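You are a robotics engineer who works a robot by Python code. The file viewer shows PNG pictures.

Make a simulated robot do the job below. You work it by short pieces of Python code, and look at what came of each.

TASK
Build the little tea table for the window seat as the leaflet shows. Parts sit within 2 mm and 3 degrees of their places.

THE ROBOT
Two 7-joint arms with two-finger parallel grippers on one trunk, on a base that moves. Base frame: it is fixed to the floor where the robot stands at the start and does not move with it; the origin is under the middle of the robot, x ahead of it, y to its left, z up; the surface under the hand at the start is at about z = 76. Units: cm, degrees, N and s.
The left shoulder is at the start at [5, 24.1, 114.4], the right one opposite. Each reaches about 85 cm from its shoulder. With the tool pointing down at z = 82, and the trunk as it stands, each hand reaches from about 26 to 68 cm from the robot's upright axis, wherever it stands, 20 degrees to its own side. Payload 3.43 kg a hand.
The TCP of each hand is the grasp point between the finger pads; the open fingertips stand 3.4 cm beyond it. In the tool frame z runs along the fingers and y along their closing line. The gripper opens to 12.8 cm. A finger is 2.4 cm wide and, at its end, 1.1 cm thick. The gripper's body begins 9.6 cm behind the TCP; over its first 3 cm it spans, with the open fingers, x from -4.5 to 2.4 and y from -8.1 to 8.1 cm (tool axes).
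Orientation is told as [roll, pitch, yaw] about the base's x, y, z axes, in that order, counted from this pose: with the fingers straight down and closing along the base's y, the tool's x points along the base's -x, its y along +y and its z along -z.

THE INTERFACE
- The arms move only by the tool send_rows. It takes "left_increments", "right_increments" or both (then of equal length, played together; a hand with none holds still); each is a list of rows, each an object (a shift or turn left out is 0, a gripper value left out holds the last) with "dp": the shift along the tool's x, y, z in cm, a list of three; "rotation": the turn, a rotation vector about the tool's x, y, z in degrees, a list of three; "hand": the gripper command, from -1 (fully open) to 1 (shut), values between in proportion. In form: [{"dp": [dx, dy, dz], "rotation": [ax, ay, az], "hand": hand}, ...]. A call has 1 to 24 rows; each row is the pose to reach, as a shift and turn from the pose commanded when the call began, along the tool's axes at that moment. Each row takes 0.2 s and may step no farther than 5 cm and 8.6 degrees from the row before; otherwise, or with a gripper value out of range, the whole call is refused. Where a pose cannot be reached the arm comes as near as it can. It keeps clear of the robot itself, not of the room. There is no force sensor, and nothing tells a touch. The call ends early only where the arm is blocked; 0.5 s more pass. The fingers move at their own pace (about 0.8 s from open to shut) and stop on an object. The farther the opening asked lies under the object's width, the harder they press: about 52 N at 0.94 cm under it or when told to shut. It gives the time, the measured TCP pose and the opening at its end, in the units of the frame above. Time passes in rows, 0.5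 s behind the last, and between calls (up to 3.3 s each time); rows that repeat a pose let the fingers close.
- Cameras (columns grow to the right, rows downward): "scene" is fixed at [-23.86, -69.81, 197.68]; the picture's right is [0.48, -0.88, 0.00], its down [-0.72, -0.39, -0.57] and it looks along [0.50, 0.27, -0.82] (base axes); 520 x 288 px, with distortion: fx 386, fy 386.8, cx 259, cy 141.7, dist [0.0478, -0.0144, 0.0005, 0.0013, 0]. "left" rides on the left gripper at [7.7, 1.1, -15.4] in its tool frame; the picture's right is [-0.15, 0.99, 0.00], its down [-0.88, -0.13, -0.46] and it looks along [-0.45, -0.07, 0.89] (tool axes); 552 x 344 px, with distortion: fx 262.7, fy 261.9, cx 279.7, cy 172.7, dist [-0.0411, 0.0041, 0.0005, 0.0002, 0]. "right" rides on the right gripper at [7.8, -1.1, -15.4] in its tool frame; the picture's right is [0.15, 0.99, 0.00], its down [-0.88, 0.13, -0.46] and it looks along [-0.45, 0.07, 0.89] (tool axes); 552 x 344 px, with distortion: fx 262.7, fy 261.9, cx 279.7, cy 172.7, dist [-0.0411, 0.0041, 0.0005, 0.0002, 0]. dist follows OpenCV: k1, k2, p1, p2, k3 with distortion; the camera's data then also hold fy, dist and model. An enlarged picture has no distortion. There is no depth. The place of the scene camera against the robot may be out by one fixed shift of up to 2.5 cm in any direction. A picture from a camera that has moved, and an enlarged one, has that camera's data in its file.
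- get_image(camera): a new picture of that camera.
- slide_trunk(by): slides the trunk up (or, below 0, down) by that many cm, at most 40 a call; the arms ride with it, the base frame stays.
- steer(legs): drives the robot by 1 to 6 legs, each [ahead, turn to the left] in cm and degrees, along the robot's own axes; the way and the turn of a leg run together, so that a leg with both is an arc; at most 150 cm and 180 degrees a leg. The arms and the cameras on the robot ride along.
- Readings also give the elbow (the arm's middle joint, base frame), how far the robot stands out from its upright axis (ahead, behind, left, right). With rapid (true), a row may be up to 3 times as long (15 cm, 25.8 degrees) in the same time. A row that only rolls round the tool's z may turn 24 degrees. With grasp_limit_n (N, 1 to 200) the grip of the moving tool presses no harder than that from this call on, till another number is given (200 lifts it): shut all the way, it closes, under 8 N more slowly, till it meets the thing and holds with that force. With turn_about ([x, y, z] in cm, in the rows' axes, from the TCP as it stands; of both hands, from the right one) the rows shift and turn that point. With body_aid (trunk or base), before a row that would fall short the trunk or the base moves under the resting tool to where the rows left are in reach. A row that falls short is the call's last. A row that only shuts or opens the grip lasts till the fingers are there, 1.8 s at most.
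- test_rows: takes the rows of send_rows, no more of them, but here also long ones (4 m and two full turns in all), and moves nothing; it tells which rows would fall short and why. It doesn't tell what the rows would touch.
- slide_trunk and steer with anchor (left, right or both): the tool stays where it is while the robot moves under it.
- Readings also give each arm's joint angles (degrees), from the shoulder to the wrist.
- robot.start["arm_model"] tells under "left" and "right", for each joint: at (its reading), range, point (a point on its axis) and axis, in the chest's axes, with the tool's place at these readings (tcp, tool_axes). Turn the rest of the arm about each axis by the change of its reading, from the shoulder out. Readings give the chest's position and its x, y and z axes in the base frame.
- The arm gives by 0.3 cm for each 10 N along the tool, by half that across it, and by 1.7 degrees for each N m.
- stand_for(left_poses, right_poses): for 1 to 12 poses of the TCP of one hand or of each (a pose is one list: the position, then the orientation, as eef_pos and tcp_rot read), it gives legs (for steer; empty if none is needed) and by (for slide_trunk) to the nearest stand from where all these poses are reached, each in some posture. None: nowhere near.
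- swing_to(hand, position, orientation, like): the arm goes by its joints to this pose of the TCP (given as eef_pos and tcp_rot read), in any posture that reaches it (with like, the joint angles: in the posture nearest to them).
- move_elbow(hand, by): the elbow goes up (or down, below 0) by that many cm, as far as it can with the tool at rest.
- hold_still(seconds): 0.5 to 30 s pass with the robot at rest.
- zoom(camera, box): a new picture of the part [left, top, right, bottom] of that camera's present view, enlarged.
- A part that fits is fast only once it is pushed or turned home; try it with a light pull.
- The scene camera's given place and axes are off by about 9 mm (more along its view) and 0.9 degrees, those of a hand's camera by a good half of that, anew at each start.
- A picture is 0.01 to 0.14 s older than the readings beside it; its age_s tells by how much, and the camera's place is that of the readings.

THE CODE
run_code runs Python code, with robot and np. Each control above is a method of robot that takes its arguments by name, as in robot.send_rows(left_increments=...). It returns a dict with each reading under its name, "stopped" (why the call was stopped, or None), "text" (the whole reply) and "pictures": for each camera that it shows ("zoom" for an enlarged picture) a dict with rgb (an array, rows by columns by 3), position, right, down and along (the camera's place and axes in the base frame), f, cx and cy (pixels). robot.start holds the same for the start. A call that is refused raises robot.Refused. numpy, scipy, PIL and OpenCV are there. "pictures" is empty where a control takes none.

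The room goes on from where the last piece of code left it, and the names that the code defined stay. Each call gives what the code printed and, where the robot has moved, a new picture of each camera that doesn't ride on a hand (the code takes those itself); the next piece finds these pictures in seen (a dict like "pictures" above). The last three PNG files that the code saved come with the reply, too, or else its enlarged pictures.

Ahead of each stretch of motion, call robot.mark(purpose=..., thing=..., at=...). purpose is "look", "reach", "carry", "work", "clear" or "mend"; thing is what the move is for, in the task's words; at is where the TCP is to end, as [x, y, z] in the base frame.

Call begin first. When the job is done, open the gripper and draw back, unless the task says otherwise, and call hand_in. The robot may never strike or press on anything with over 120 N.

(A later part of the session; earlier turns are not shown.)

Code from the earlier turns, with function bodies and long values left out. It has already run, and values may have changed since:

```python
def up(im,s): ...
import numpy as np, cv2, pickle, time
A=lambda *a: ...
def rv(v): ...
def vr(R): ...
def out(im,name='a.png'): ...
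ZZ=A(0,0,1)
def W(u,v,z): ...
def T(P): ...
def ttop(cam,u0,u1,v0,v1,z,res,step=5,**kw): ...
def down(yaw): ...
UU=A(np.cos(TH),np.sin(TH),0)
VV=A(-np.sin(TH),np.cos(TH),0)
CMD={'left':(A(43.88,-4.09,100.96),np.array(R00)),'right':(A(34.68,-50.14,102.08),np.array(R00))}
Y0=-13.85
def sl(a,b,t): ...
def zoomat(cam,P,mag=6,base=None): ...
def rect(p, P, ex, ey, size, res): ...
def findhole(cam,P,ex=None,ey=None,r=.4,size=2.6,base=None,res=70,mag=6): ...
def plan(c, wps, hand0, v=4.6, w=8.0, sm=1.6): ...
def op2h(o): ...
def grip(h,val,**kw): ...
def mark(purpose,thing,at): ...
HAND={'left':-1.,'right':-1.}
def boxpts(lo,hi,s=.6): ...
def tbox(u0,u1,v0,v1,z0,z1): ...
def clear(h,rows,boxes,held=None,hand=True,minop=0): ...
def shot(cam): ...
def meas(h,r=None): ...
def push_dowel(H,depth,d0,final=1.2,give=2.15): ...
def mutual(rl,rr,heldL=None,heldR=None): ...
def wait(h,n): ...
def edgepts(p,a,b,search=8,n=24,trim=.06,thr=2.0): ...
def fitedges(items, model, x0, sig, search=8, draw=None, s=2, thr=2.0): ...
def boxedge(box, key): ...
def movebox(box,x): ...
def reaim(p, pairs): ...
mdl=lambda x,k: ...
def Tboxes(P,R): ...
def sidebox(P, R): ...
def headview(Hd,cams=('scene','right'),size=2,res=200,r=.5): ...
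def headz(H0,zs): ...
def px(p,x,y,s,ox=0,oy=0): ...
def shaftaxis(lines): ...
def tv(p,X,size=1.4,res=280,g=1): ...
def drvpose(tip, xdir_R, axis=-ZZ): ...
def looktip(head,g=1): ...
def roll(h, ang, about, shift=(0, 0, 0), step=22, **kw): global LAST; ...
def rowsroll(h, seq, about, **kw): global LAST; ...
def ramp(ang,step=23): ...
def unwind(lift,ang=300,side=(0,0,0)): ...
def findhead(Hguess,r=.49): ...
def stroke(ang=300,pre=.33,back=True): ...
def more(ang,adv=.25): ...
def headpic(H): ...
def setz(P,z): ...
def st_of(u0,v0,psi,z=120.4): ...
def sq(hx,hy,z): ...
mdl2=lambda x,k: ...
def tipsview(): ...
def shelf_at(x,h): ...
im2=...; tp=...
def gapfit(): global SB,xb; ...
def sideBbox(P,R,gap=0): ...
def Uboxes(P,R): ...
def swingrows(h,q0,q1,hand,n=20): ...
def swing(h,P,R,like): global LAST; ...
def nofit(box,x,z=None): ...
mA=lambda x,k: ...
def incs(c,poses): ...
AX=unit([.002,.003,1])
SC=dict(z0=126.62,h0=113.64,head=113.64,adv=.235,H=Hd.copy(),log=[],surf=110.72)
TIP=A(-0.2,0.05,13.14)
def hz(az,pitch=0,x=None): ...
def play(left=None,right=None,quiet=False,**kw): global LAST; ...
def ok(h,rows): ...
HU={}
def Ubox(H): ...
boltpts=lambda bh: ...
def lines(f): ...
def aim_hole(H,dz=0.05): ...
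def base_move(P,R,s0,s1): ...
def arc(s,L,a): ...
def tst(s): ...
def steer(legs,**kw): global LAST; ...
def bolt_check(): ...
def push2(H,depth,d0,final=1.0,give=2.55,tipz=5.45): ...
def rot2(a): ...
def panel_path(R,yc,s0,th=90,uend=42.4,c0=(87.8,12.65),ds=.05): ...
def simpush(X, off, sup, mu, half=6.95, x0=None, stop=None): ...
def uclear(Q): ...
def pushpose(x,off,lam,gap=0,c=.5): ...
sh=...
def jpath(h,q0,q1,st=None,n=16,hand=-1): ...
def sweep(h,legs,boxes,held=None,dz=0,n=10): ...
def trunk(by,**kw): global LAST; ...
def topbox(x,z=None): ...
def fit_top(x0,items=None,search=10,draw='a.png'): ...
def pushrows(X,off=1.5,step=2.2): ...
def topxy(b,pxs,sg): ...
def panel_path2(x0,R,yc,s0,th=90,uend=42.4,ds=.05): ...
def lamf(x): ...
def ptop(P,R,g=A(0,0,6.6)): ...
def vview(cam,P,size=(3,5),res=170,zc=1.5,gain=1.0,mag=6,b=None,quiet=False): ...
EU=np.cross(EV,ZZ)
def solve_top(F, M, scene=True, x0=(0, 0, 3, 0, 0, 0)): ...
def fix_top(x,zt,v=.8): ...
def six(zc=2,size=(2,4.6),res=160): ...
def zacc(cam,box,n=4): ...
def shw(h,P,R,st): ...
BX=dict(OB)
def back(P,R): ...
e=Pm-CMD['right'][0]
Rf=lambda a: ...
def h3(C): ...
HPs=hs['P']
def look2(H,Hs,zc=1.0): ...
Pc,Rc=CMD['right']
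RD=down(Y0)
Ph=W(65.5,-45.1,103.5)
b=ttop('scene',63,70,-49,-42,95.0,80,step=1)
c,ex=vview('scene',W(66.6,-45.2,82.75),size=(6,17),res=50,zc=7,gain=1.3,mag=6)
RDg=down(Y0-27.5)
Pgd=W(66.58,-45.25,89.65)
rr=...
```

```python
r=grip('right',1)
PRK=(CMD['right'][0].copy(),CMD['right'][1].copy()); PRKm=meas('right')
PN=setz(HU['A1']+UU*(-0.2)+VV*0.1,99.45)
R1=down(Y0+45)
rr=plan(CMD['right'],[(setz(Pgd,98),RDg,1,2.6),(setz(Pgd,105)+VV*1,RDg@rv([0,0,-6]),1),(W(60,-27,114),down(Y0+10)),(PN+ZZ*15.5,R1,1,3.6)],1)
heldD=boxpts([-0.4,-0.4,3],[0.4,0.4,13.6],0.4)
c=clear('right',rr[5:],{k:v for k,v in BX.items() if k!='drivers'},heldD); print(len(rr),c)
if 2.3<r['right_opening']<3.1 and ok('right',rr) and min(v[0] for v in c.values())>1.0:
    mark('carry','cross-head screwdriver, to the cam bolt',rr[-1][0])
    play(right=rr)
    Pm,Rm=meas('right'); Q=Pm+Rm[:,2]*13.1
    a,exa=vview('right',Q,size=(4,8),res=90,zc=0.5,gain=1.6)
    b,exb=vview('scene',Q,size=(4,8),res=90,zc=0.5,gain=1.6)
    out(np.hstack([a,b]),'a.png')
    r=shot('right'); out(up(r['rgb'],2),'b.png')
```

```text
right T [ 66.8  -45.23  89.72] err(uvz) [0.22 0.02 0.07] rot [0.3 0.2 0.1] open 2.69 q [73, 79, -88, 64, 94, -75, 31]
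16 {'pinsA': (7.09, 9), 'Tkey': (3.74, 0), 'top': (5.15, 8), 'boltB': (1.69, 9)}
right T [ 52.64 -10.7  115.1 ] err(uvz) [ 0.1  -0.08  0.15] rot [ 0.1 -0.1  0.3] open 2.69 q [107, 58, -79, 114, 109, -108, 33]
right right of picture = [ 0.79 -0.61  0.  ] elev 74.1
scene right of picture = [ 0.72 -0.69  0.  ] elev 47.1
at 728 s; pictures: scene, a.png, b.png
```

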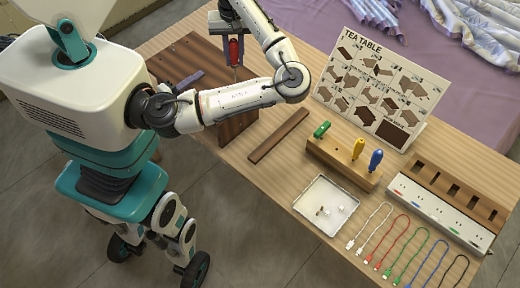

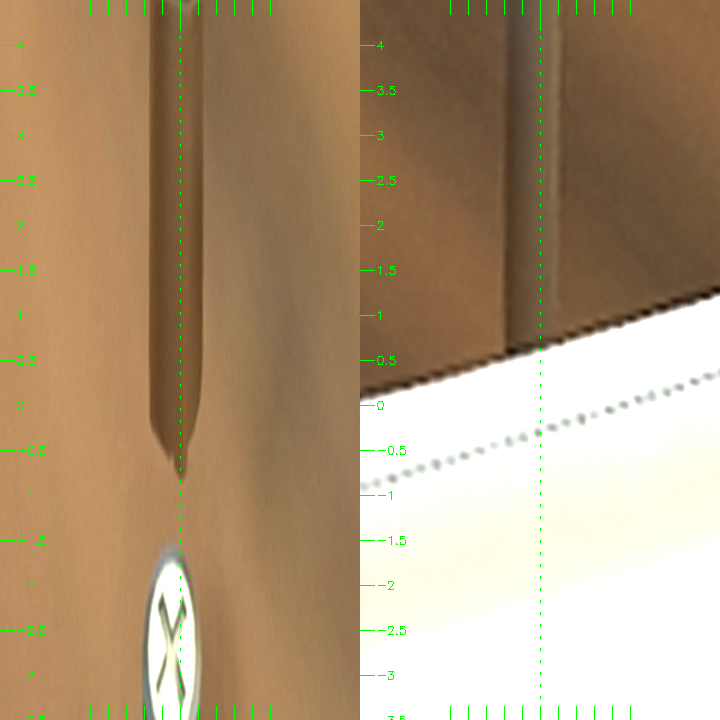

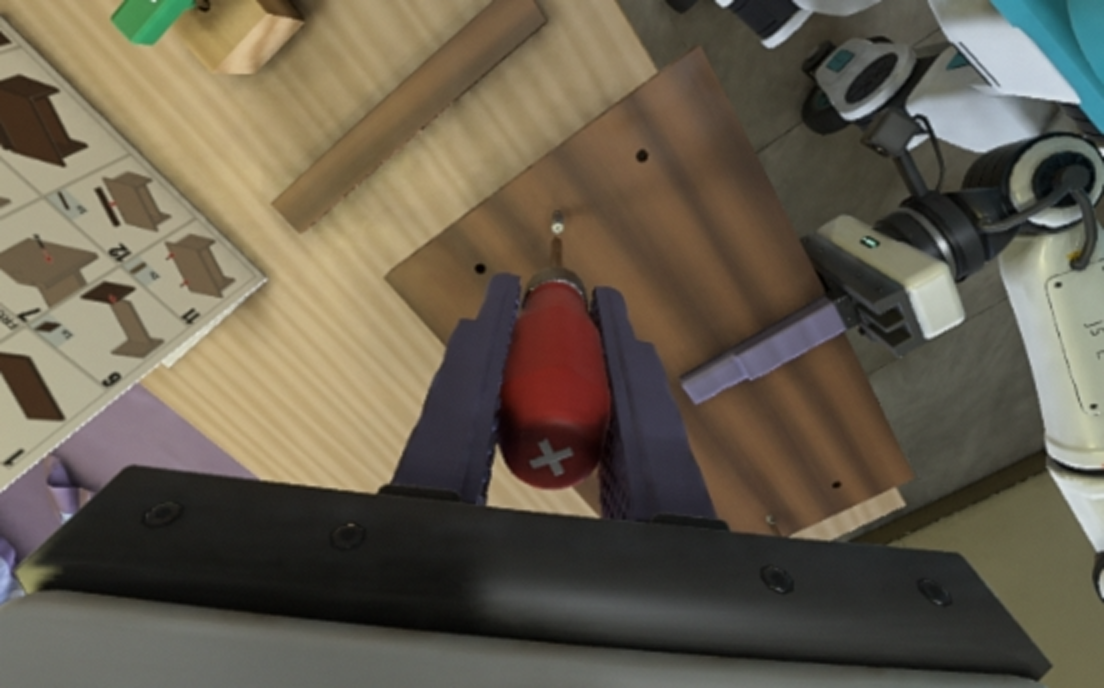

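```python
TIP=A([0.15,0.04,13.17]); AX=A([0,0,1.0])
def bhead(Hg,cam='right'):
    p=zoomat(cam,Hg); im,f=rect(p,Hg,-VV,-UU,1.8,160)
    return im,f
Hg=setz(PN,99.45)
im,f=bhead(Hg); g=im.astype(np.float32).min(2)
m=(g>0.5*(g.max()+np.median(g))).astype(np.uint8); m=cv2.morphologyEx(m,cv2.MORPH_CLOSE,np.ones((15,15),np.uint8))
n,lab,stt,cen=cv2.connectedComponentsWithStats(m); k=1+np.argmax(stt[1:,4]); print(stt[k],cen[k])
HN=f(cen[k]); print(T(HN))
im2=im.copy(); cv2.circle(im2,tuple(np.round(cen[k]).astype(int)),3,(255,0,0),-1); out(up(im2,2),'b.png')
Pc,Rc=CMD['right']; e=meas('right')[0]-Pc
tp=Pc+Rc@TIP
sh=HN+ZZ*0.7-e-tp; print(np.round(T(sh),2))
if np.linalg.norm(sh[:2])<0.6:
    mark('work','cam bolt, screwed into the top',Pc+sh)
    r=roll('right',-150,TIP,shift=sh); print(r['right_joint angles'])
    a,exa=vview('right',HN,size=(3,6),res=110,zc=1.5,gain=1.4)
    b,exb=vview('scene',HN,size=(3,6),res=110,zc=2.5,gain=1.6)
    out(np.hstack([a,b]),'a.png')
```

```text
[ 114   95   84   83 5364] [155.605 135.435]
Traceback (most recent call last):
  File "code263", line 9, in <module>
    HN=f(cen[k]); print(T(HN))
TypeError: rect.<locals>.<lambda>() missing 1 required positional argument: 'r'
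at 728 s; pictures: 2319_zoom.png
```

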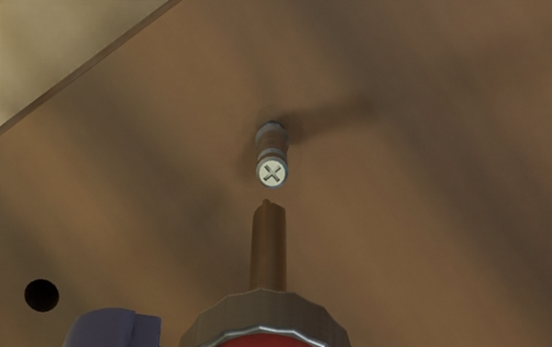

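```python
def boltHead(Hg):
    im,f=bhead(Hg); g=im.astype(np.float32).min(2)
    m=(g>0.5*(g.max()+np.median(g))).astype(np.uint8); m=cv2.morphologyEx(m,cv2.MORPH_CLOSE,np.ones((15,15),np.uint8))
    n,lab,stt,cen=cv2.connectedComponentsWithStats(m); k=1+np.argmax(stt[1:,4])
    im2=im.copy(); cv2.circle(im2,tuple(np.round(cen[k]).astype(int)),3,(255,0,0),-1)
    return f(*cen[k]),stt[k],im2
HN,stt,im2=boltHead(Hg); print(T(HN),stt); out(up(im2,2),'b.png')
Pc,Rc=CMD['right']; e=meas('right')[0]-Pc
tp=Pc+Rc@TIP
sh=HN+ZZ*0.7-e-tp; print(np.round(T(sh),2))
if np.linalg.norm(sh[:2])<0.6:
    mark('work','cam bolt, screwed into the top',Pc+sh)
    r=roll('right',-150,TIP,shift=sh); print(r['right_joint angles'])
    a,exa=vview('right',HN,size=(3,6),res=110,zc=1.5,gain=1.4)
    b,exb=vview('scene',HN,size=(3,6),res=110,zc=2.5,gain=1.6)
    out(np.hstack([a,b]),'a.png')
```

```text
[ 52.599 -10.69   99.45 ] [ 114   95   84   83 5369]
[ 0.06  0.14 -1.81]
Traceback (most recent call last):
  File "code264", line 13, in <module>
    r=roll('right',-150,TIP,shift=sh); print(r['right_joint angles'])
  File "code65", line 7, in roll
    r=robot.send_rows(**{h+'_increments':rows},turn_about=[float(a) for a in about],**kw); LAST=r
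Refused: row 2 steps farther than a row can; nothing moved
at 728 s; pictures: scene, b.png
```

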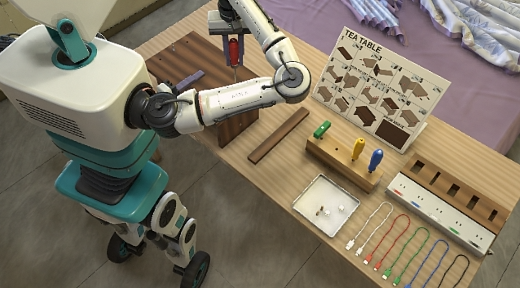

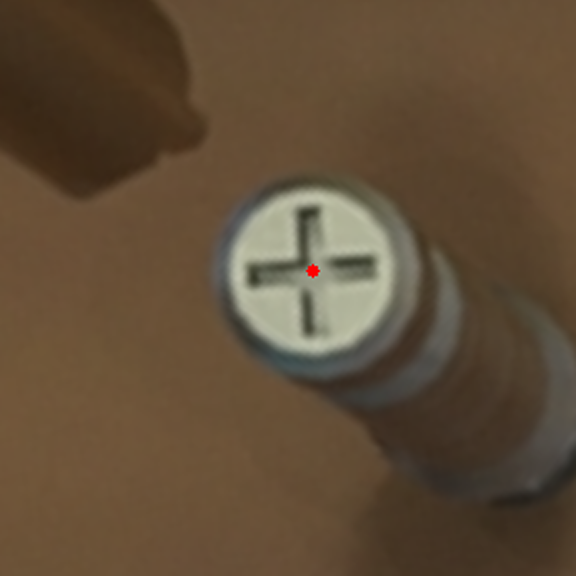

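```python
mark('work','cam bolt, screwed into the top',Pc+sh)
seq=[(ZZ*0,-150*k) for k in ramp(150)]+[(sh*s,-150) for s in (0.35,0.75,1.0)]
r=rowsroll('right',seq,TIP); print(r['right_joint angles'])
a,exa=vview('right',HN,size=(3,6),res=110,zc=1.5,gain=1.4)
b,exb=vview('scene',HN,size=(3,6),res=110,zc=2.5,gain=1.6)
c=bhead(HN)[0]
out(np.hstack([a,b,cv2.resize(c,(660,660))]),'a.png')
Pm,Rm=meas('right'); print(np.round(T(Pm+Rm@TIP-HN),2))
```

```text
[105.2, 59.6, -81.2, 116.2, 107.2, -105.9, -116.4]
right right of picture = [-0.38  0.93  0.  ] elev 74.7
scene right of picture = [ 0.73 -0.69  0.  ] elev 47.9
[-0.01  0.02  0.63]
at 731 s; pictures: scene, a.png
```

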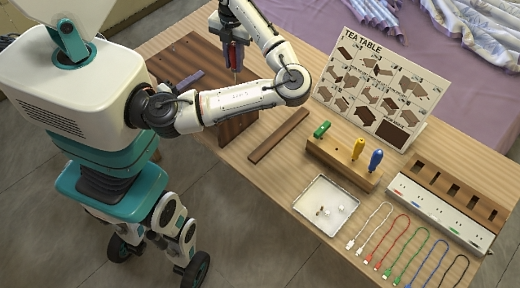

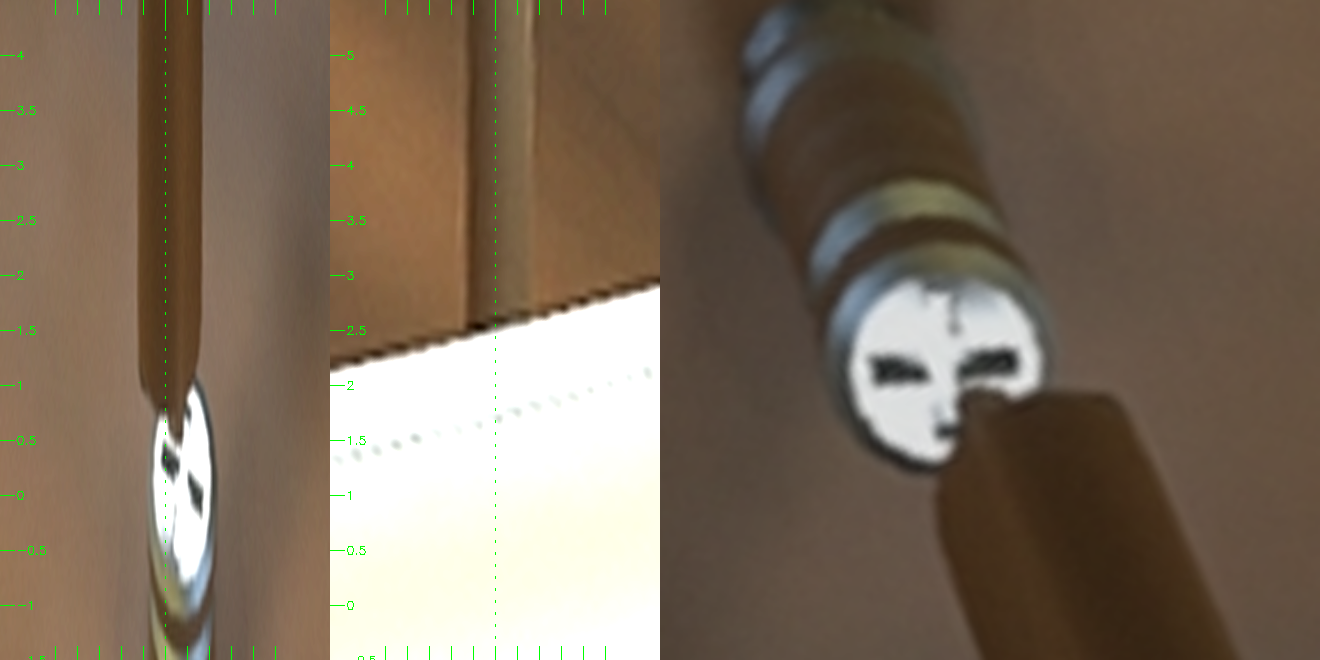

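```python
lat=exa*0.11-exb*0.02
HN=HN+exa*0.13
def tipz():
    Pm,Rm=meas('right'); return (Pm+Rm@TIP)[2], Pm[2]-CMD['right'][0][2], vr(CMD['right'][1].T@Rm)
r=rowsroll('right',[(lat-ZZ*0.2,0),(lat-ZZ*0.6,0),(lat-ZZ*1.0,0),(lat-ZZ*1.3,0)],TIP)
print(tipz())
def view3(H):
    a,exa=vview('right',H,size=(3,7),res=90,zc=-1.0,gain=1.4,quiet=True)
    c=bhead(H)[0]
    return np.hstack([a,cv2.resize(c,(630,630))])
v1=view3(HN)
r=rowsroll('right',[(-ZZ*0.25*k,280*k) for k in ramp(280)],TIP); print(r['right_joint angles'],r['right_opening'])
print(tipz())
out(np.hstack([v1,view3(HN)]),'a.png')
```

```text
(np.float64(99.27626017828526), np.float64(0.6079694631436183), array([-0.018,  0.298,  0.291]))
[120.4, 59.5, -101.4, 117.0, 110.3, -96.8, 160.7] 2.69
(np.float64(98.9737175278262), np.float64(0.5570218979166981), array([ 0.038, -0.297, -0.151]))
at 736 s; pictures: scene, a.png
```

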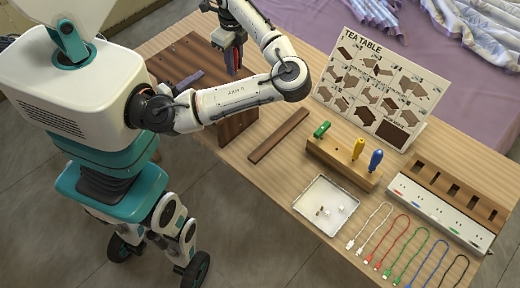

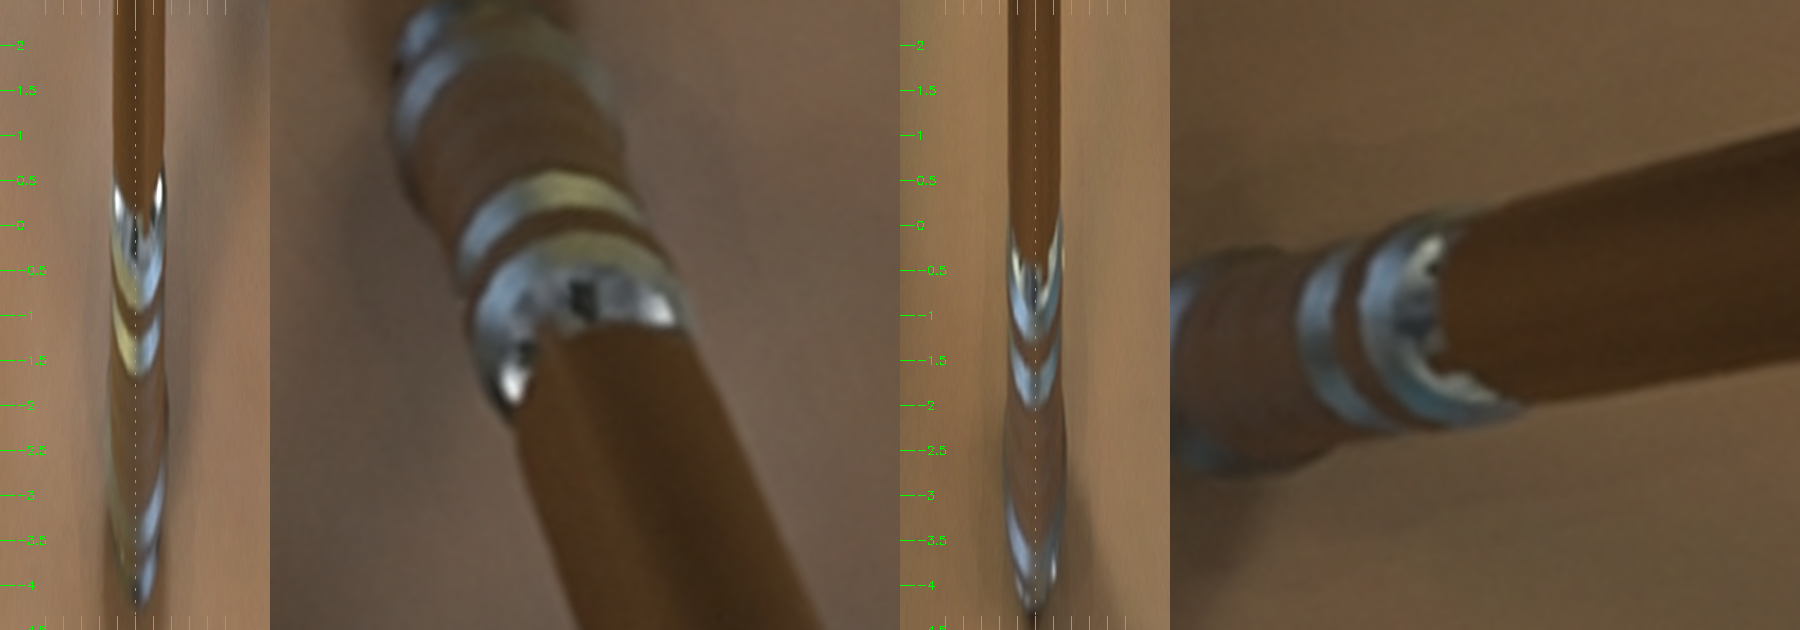

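```python
Hn=setz(HN,99.2)
c0=bhead(Hn)[0]
r=rowsroll('right',[(ZZ*0.15,0),(ZZ*0.17,-11),(ZZ*0.19,-33),(ZZ*0.2,-45)],TIP); print(tipz())
c1=bhead(Hn)[0]
out(up(np.hstack([c0,c1]),3),'a.png')
```

```text
(np.float64(98.85359107250606), np.float64(0.23591284029373583), array([-0.288, -0.004,  0.315]))
at 737 s; pictures: scene, a.png
```

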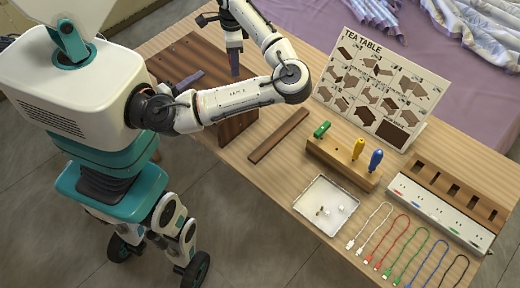

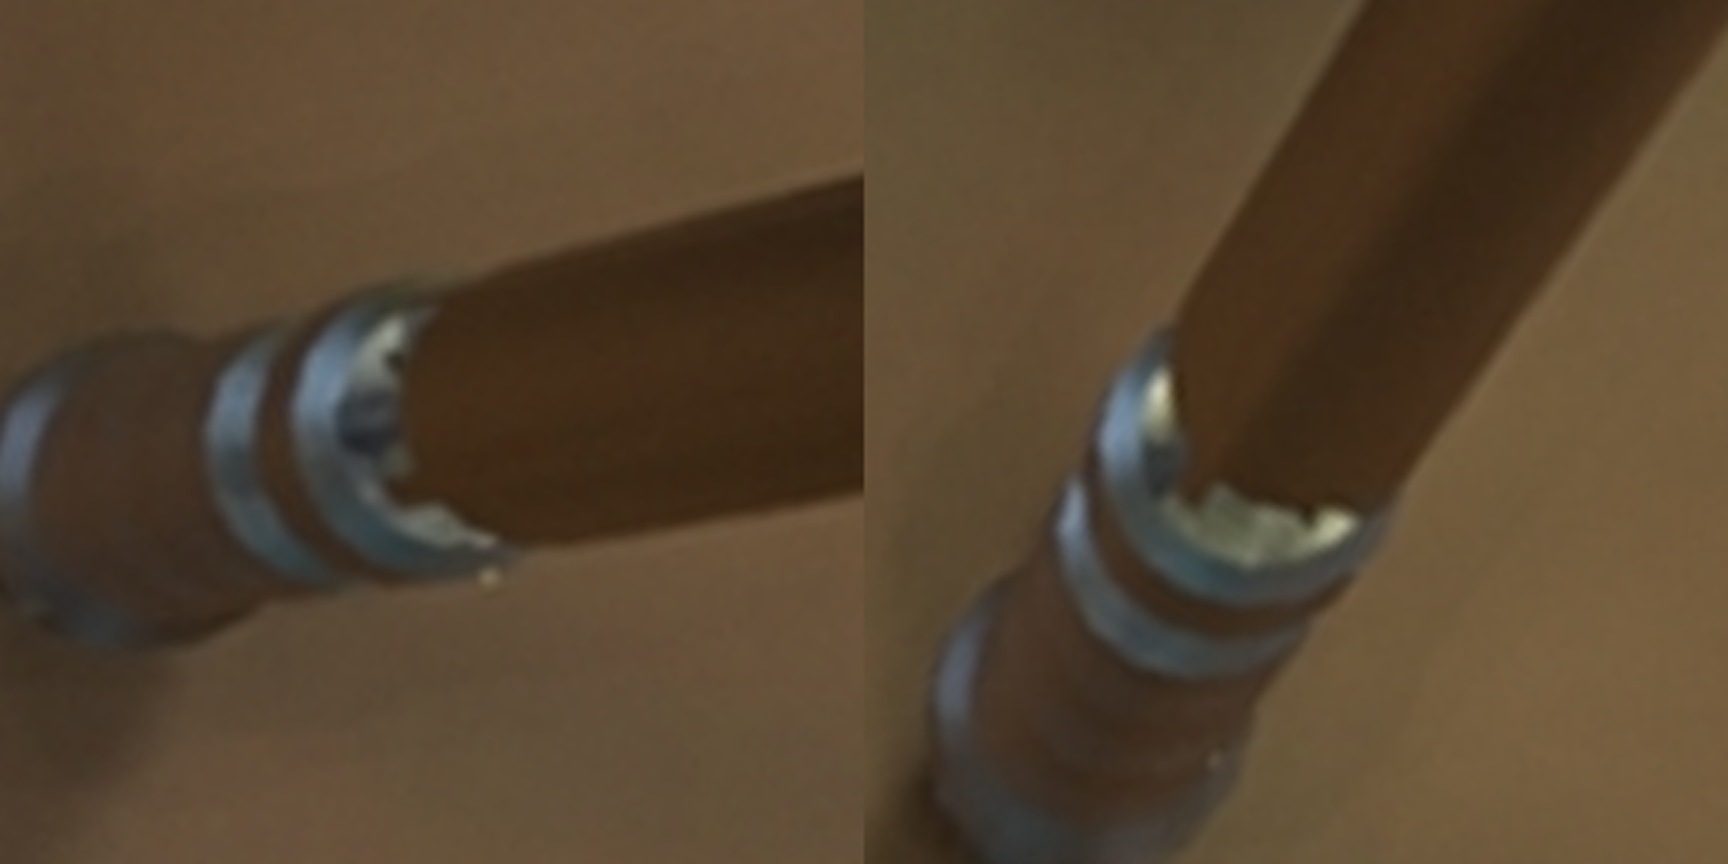

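```python
def ratchet(backang,ang,adv=0.25,pre=0.2,relief=0.0):
    if backang:
        r=rowsroll('right',[(ZZ*relief*min(1,3*k),-backang*k) for k in ramp(backang)],TIP); print('back',np.round(tipz()[0],2),r['right_joint angles'][6])
    r=rowsroll('right',[(-ZZ*(pre*min(1,0.3+5*k)+adv*k),ang*k) for k in ramp(ang)],TIP)
    z,g,tw=tipz(); print('tip z',round(z,2),'give',round(g,2),'twist',np.round(tw,2),'q7',r['right_joint angles'][6],'open',r['right_opening'])
ratchet(255,300)
out(view3(HN),'a.png')
```

```text
back 98.94 -135.9
tip z 98.64 give 0.48 twist [ 0.06 -0.15 -0.64] q7 160.0 open 2.68
at 743 s; pictures: scene, a.png
```

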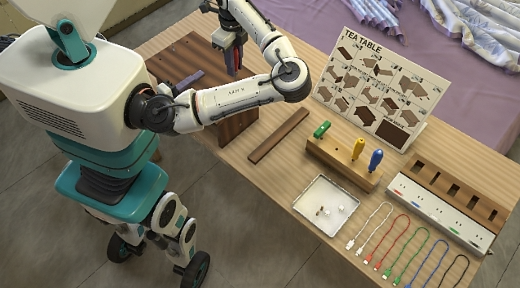

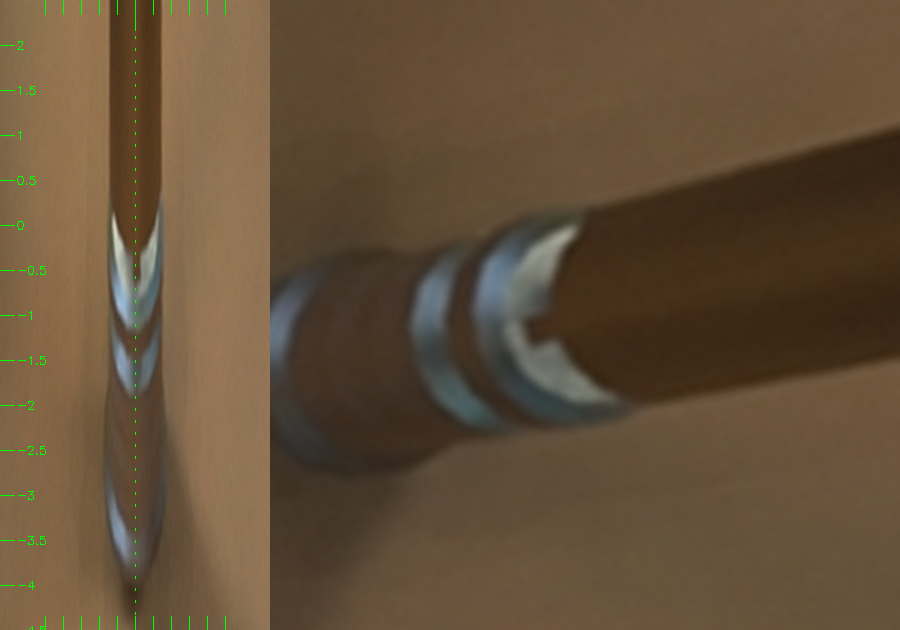

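```python
r=rowsroll('right',[(ZZ*0,-220*k) for k in ramp(220)],TIP); print('back',tipz(),r['right_joint angles'][6])
ims=[]
def step(ang,adv):
    r=rowsroll('right',[(-ZZ*adv*k,ang*k) for k in ramp(ang)],TIP)
    z,g,tw=tipz(); print('+',ang,'tip z',round(z,2),'give',round(g,2),'twist',np.round(tw,2),'q7',r['right_joint angles'][6],'open',r['right_opening'])
    ims.append(bhead(setz(HN,98.9))[0]); return z,tw[2]
z,tw=step(70,0.06)
if tw>-1.2:
    z,tw=step(40,0.03)
out(up(np.hstack(ims),2),'a.png')
```

```text
back (np.float64(98.70176075753457), np.float64(0.5337041524702073), array([-0.177,  0.184,  0.135])) -56.6
+ 70 tip z 98.66 give 0.56 twist [-0.11  0.16 -0.45] q7 11.6 open 2.68
+ 40 tip z 98.68 give 0.6 twist [-0.    0.2  -0.75] q7 50.8 open 2.68
at 748 s; pictures: scene, a.png
```

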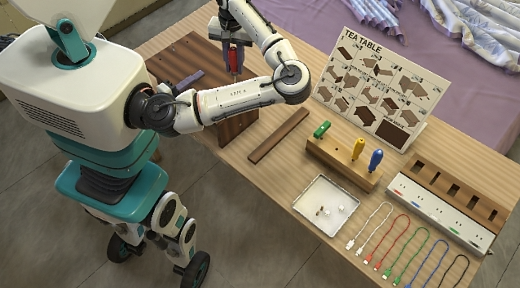

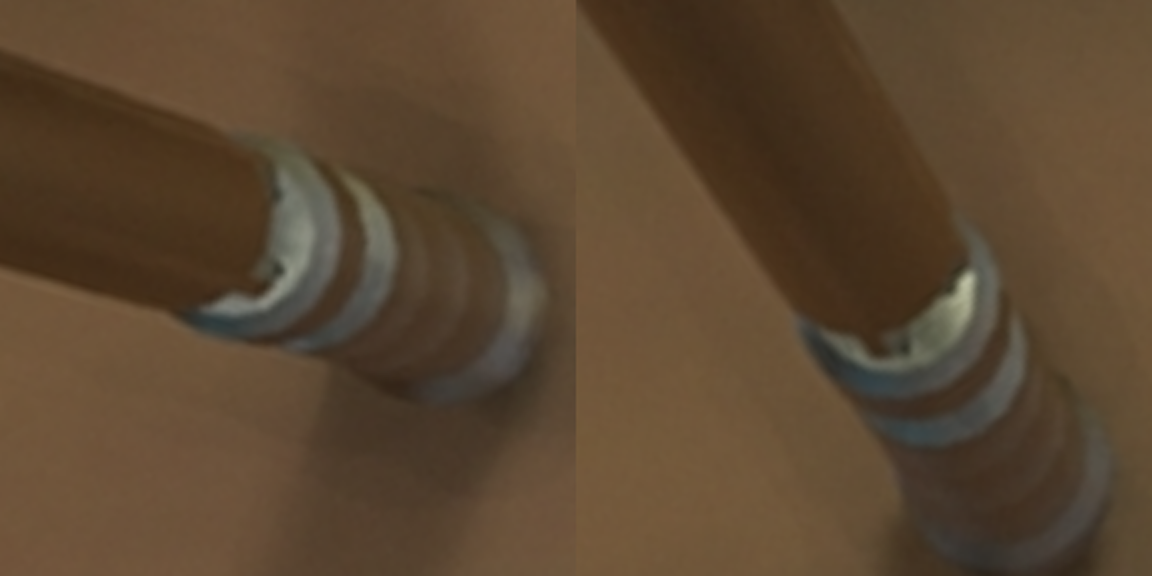

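```python
for k in range(3):
    z,tw=step(30,0.02)
    if tw<-1.3: break
out(up(np.hstack(ims[1:]),1.6),'a.png')
```

```text
+ 30 tip z 98.53 give 0.47 twist [-0.07  0.26 -0.63] q7 80.6 open 2.68
+ 30 tip z 98.6 give 0.57 twist [ 0.06 -0.41 -0.6 ] q7 111.0 open 2.68
+ 30 tip z 98.53 give 0.51 twist [-0.23 -0.08 -0.32] q7 140.8 open 2.68
at 751 s; pictures: scene, a.png
```

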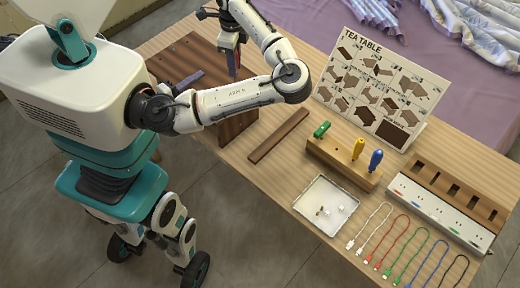

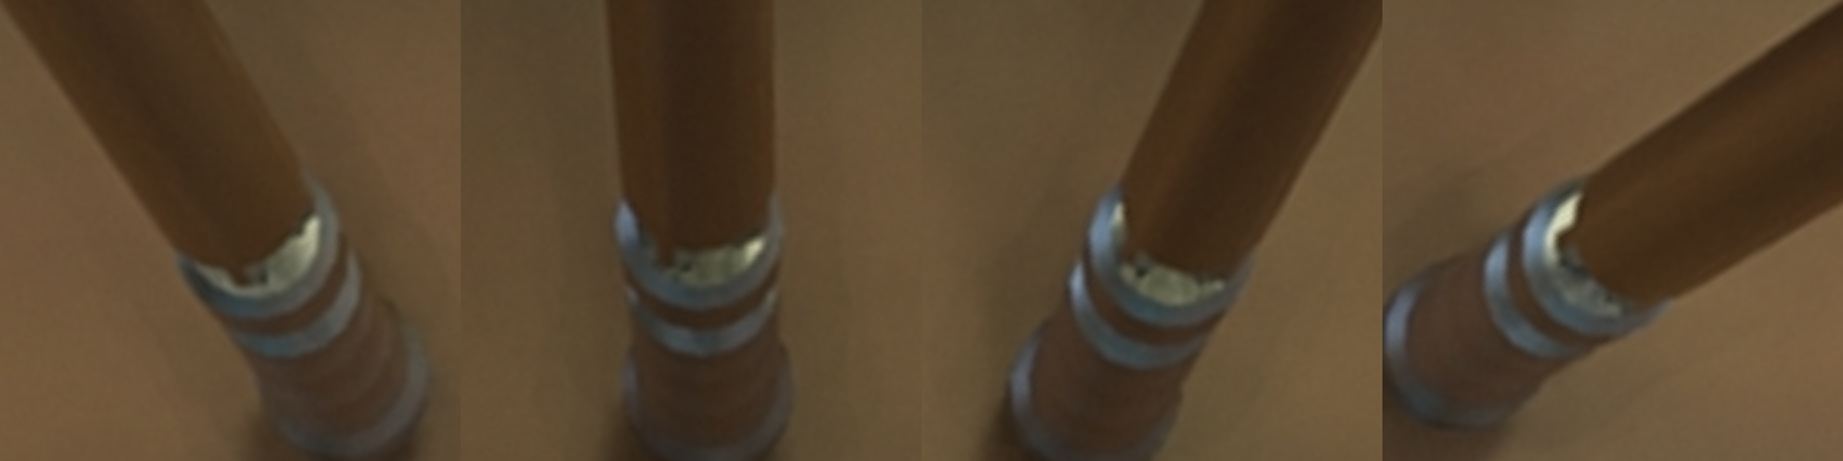

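```python
r=rowsroll('right',[(ZZ*0,-200*k) for k in ramp(200)],TIP); print('back',tipz(),r['right_joint angles'][6])
ims=[bhead(setz(HN,98.9))[0]]
for a_ in (50,35,35,35):
    z,tw=step(a_,0.025)
    if tw<-1.2: break
out(up(np.hstack(ims),1.3),'a.png')
```

```text
back (np.float64(98.57336467479274), np.float64(0.5555609617733808), array([-0.389, -0.036,  0.136])) -56.6
+ 50 tip z 98.45 give 0.46 twist [-0.31 -0.19 -0.5 ] q7 -8.4 open 2.68
+ 35 tip z 98.48 give 0.52 twist [ 0.43 -0.02 -0.62] q7 26.9 open 2.68
+ 35 tip z 98.56 give 0.61 twist [-0.32 -0.01 -0.58] q7 60.8 open 2.68
+ 35 tip z 98.43 give 0.51 twist [-0.09 -0.17 -0.58] q7 96.0 open 2.68
at 758 s; pictures: scene, a.png
```

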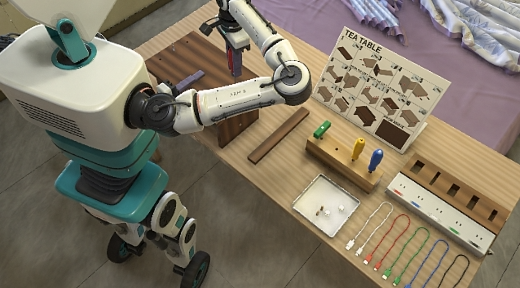

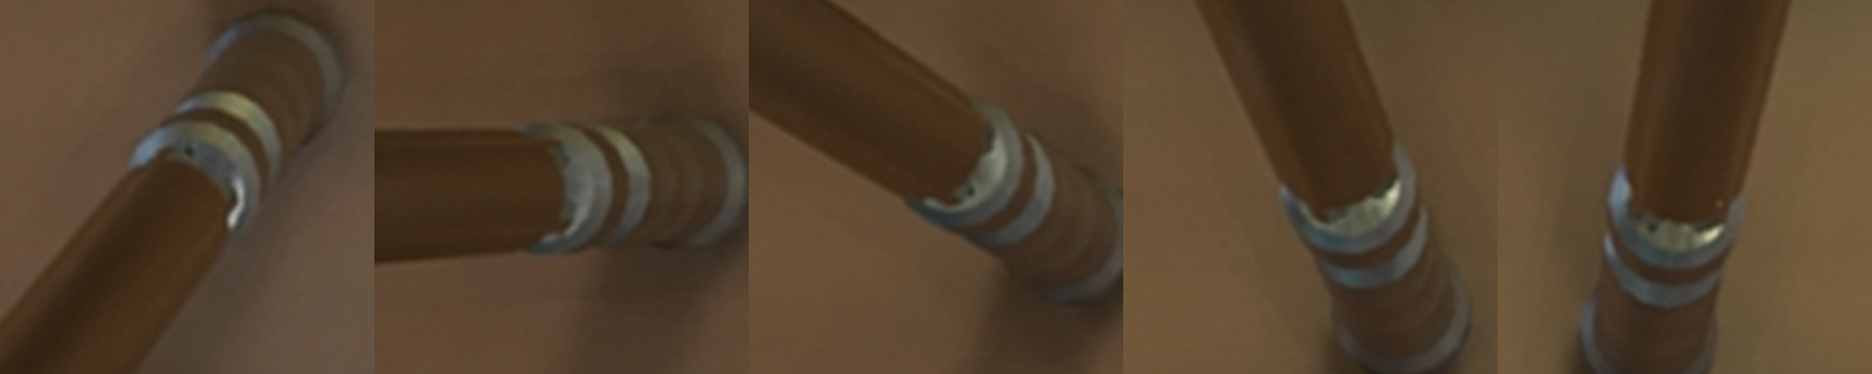

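```python
print([(a,round(b,2),round(c,1)) for a,b,c in SC['log']])
def span(C):
    s=[]
    for k in range(3):
        o=[findhole('right',setz(C+EU*du,95.95),r=.4) for du in (-6.5,6.5)]
        s.append(np.linalg.norm(o[1]['P']-o[0]['P']))
    zc=o[0]['p']['position'][2]
    d=(zc-95.95)*12.97/np.mean(s)
    print(np.round(s,3),[round(x['r'],3) for x in o],'cam above panel',round(d,3),'tip above panel',round(d-28.57,2),'panel z',round(zc-d,2))
    return o
o=span(HN)
r=shot('right'); out(up(r['rgb'],2),'a.png')
p=zoomat('right',setz(HN,96.5)); out(up(p['rgb'],2),'b.png')
```

```text
[(300, np.float64(113.37), np.float64(-0.5)), (300, np.float64(113.21), np.float64(-0.9)), (300, np.float64(112.97), np.float64(-0.8)), (300, np.float64(112.72), np.float64(-0.6)), (300, np.float64(112.48), np.float64(-0.8)), (300, np.float64(112.16), np.float64(-0.8)), (300, np.float64(111.99), np.float64(-1.4)), (300, np.float64(111.74), np.float64(-1.7)), (300, np.float64(111.55), np.float64(-1.6)), (300, np.float64(111.32), np.float64(-2.0)), (300, np.float64(111.19), np.float64(-1.9)), (300, np.float64(111.01), np.float64(-2.1)), (140, np.float64(110.92), np.float64(-2.3))]
[12.711 12.78  12.768] [np.float64(0.393), np.float64(0.37)] cam above panel 31.281 tip above panel 2.71 panel z 95.43
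at 758 s; pictures: a.png, b.png
```

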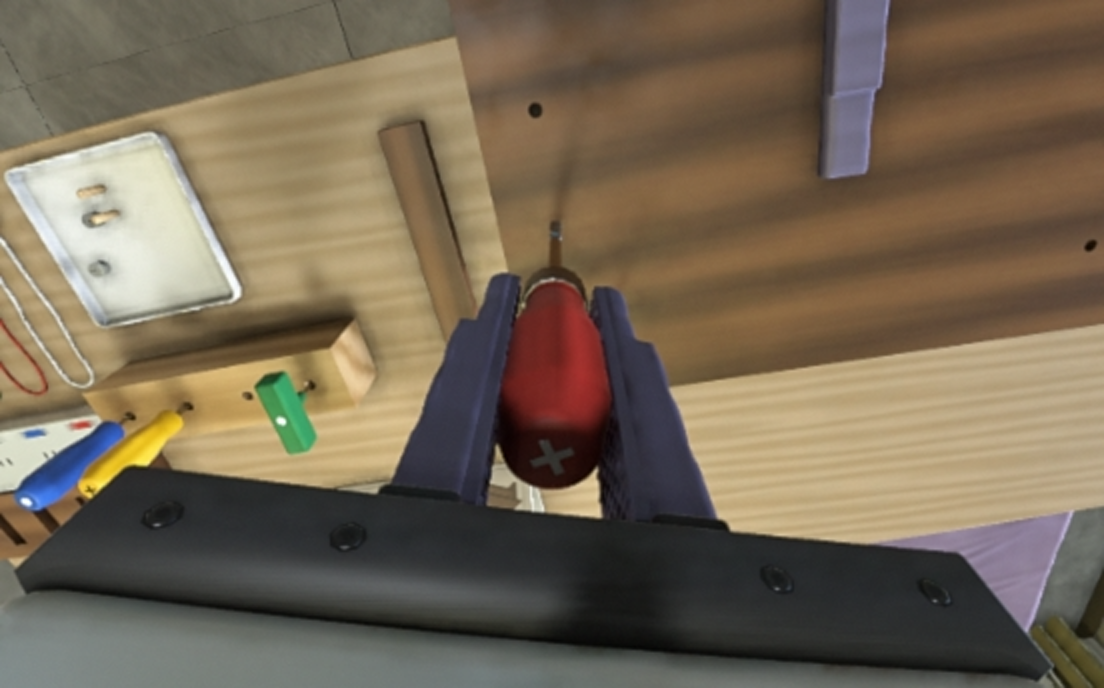

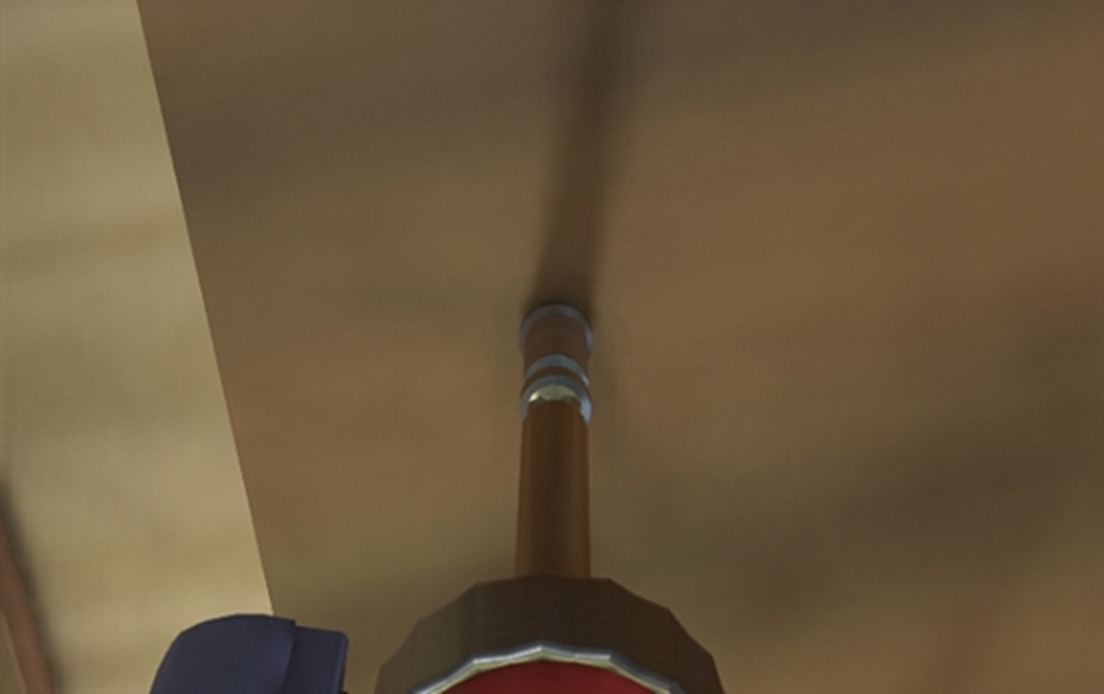

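```python
ims=ims[-1:]
for a_ in (33,33):
    z,tw=step(a_,0.025)
    if tw<-1.2: break
out(up(np.hstack(ims),2),'a.png')
```

```text
+ 33 tip z 98.44 give 0.55 twist [-0.44  0.29 -0.63] q7 128.3 open 2.68
+ 33 tip z 98.4 give 0.53 twist [-0.34 -0.18 -0.65] q7 161.5 open 2.68
at 760 s; pictures: scene, a.png
```

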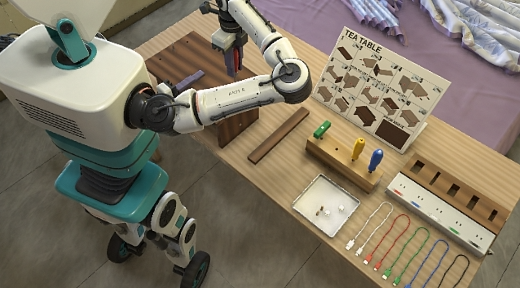

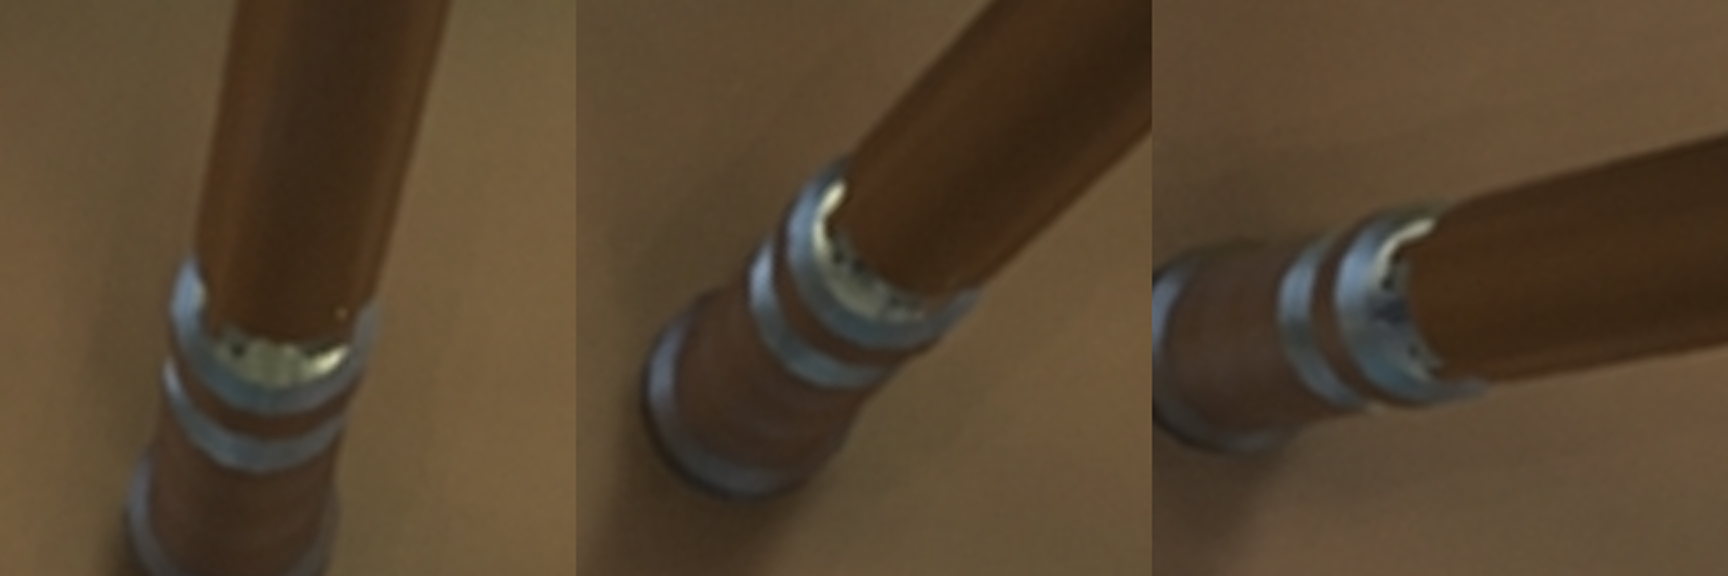

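```python
r=rowsroll('right',[(ZZ*0,-140*k) for k in ramp(140)],TIP); print('back',tipz(),r['right_joint angles'][6])
ims=[bhead(setz(HN,98.3))[0]]
for a_ in (45,45,45):
    r=rowsroll('right',[(-ZZ*0.03*k,a_*k) for k in ramp(a_)],TIP)
    z,g,tw=tipz(); print('+',a_,'tip z',round(z,2),'give',round(g,2),'twist',np.round(tw,2),'q7',r['right_joint angles'][6],'open',r['right_opening'])
    ims.append(bhead(setz(HN,98.3))[0])
    if tw[2]<-1.2: break
out(up(np.hstack(ims),1.6),'a.png')
```

```text
back (np.float64(98.38608259832777), np.float64(0.518172739543644), array([0.058, 0.206, 0.092])) 23.3
+ 45 tip z 98.66 give 0.82 twist [ 0.   -0.16 -0.1 ] q7 67.7 open 2.68
+ 45 tip z 98.32 give 0.51 twist [-0.29 -0.38 -0.01] q7 112.6 open 2.68
+ 45 tip z 98.32 give 0.55 twist [-0.21 -0.27 -0.61] q7 156.3 open 2.68
at 766 s; pictures: scene, a.png
```

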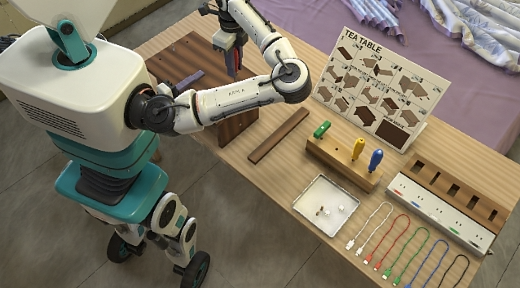

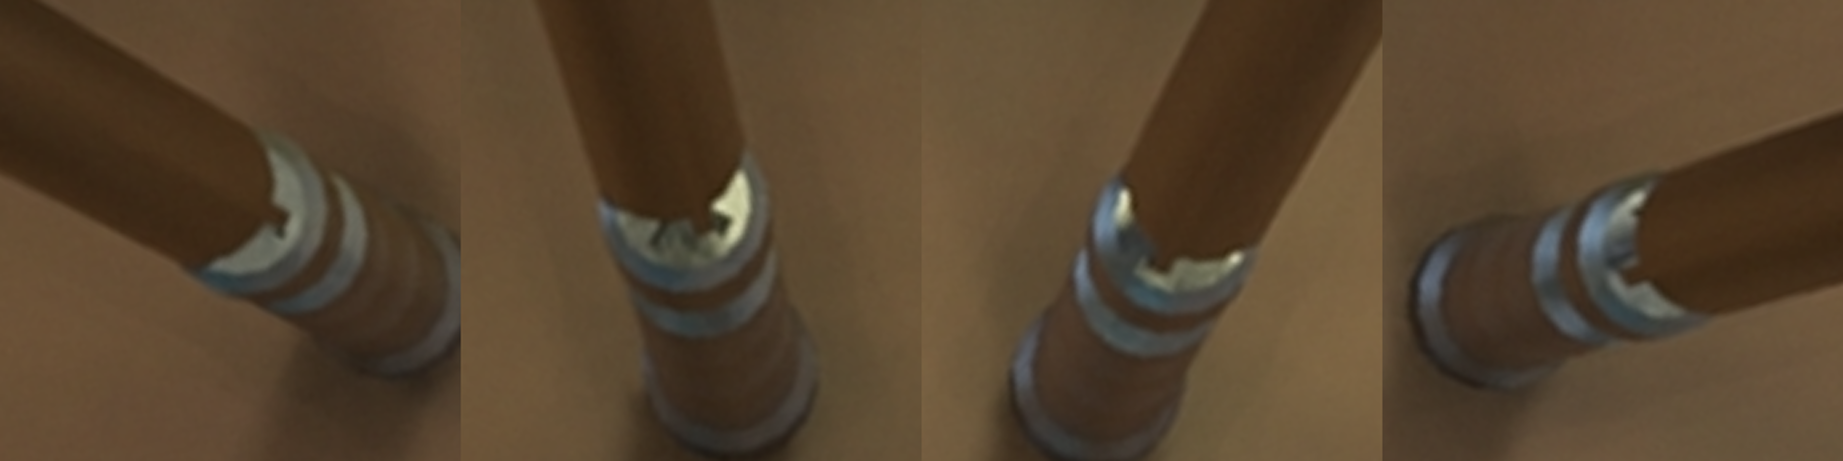

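```python
r=rowsroll('right',[(ZZ*0,-120*k) for k in ramp(120)]+[(-ZZ*0.35,-120),(-ZZ*0.65,-120)],TIP); print('back',tipz(),r['right_joint angles'][6])
ims=[bhead(setz(HN,98.3))[0]]
for a_ in (25,25,25):
    r=rowsroll('right',[(-ZZ*0.015*k,a_*k) for k in ramp(a_)],TIP)
    z,g,tw=tipz(); print('+',a_,'tip z',round(z,2),'give',round(g,2),'twist',np.round(tw,2),'q7',r['right_joint angles'][6],'open',r['right_opening'])
    ims.append(bhead(setz(HN,98.3))[0])
    if tw[2]<-1.2: break
out(up(np.hstack(ims),1.6),'a.png')
```

```text
back (np.float64(98.35919738292834), np.float64(1.2319486568130174), array([ 0.251, -0.008,  0.16 ])) 38.1
+ 25 tip z 98.37 give 1.26 twist [ 0.32 -0.28 -0.68] q7 62.2 open 2.68
+ 25 tip z 98.39 give 1.29 twist [ 0.12 -0.7  -0.69] q7 87.3 open 2.68
+ 25 tip z 98.26 give 1.18 twist [-0.01 -0.1  -1.32] q7 110.9 open 2.69
at 771 s; pictures: scene, a.png
```

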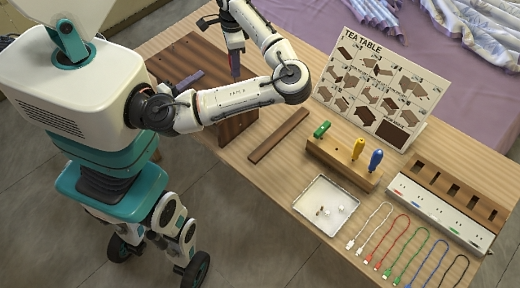

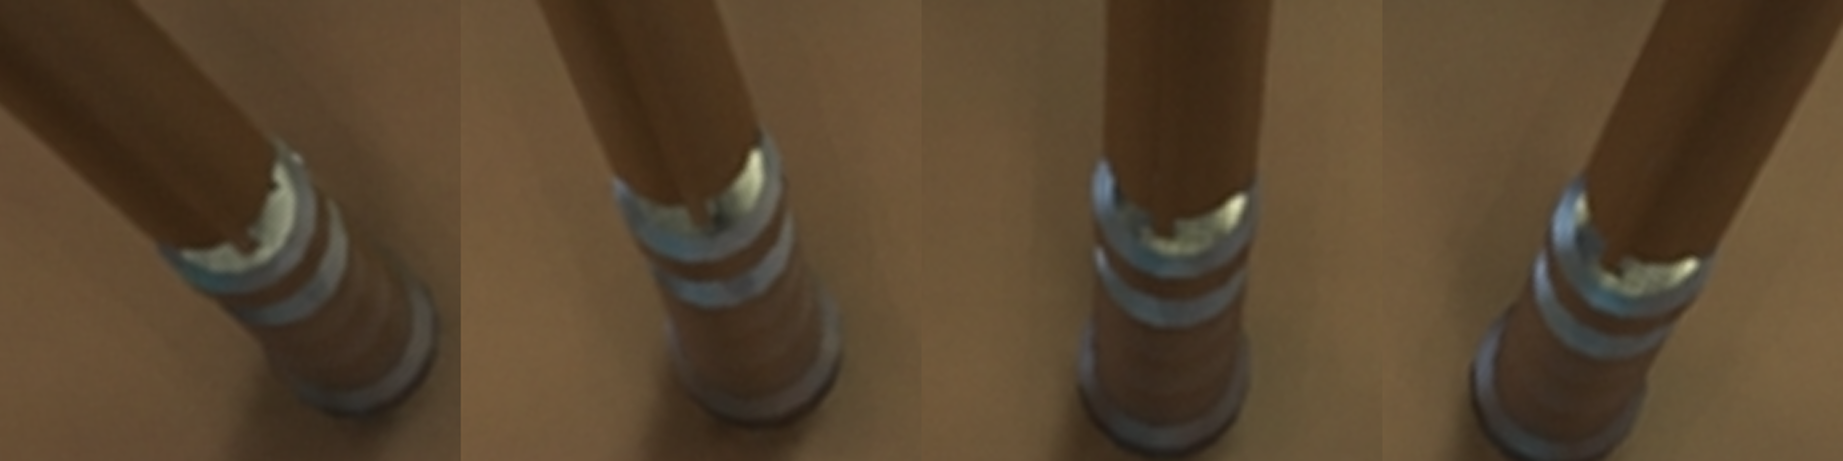

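```python
r=rowsroll('right',[(ZZ*0,5),(ZZ*0,10)],TIP)
z,g,tw=tipz(); print('tip z',round(z,2),'give',round(g,2),'twist',np.round(tw,2),'q7',r['right_joint angles'][6],'open',r['right_opening'])
ims=ims[-1:]+[bhead(setz(HN,98.3))[0]]
out(up(np.hstack(ims),2),'a.png')
```

```text
tip z 98.3 give 1.22 twist [-0.39 -0.6  -1.45] q7 121.3 open 2.7
at 772 s; pictures: scene, a.png
```

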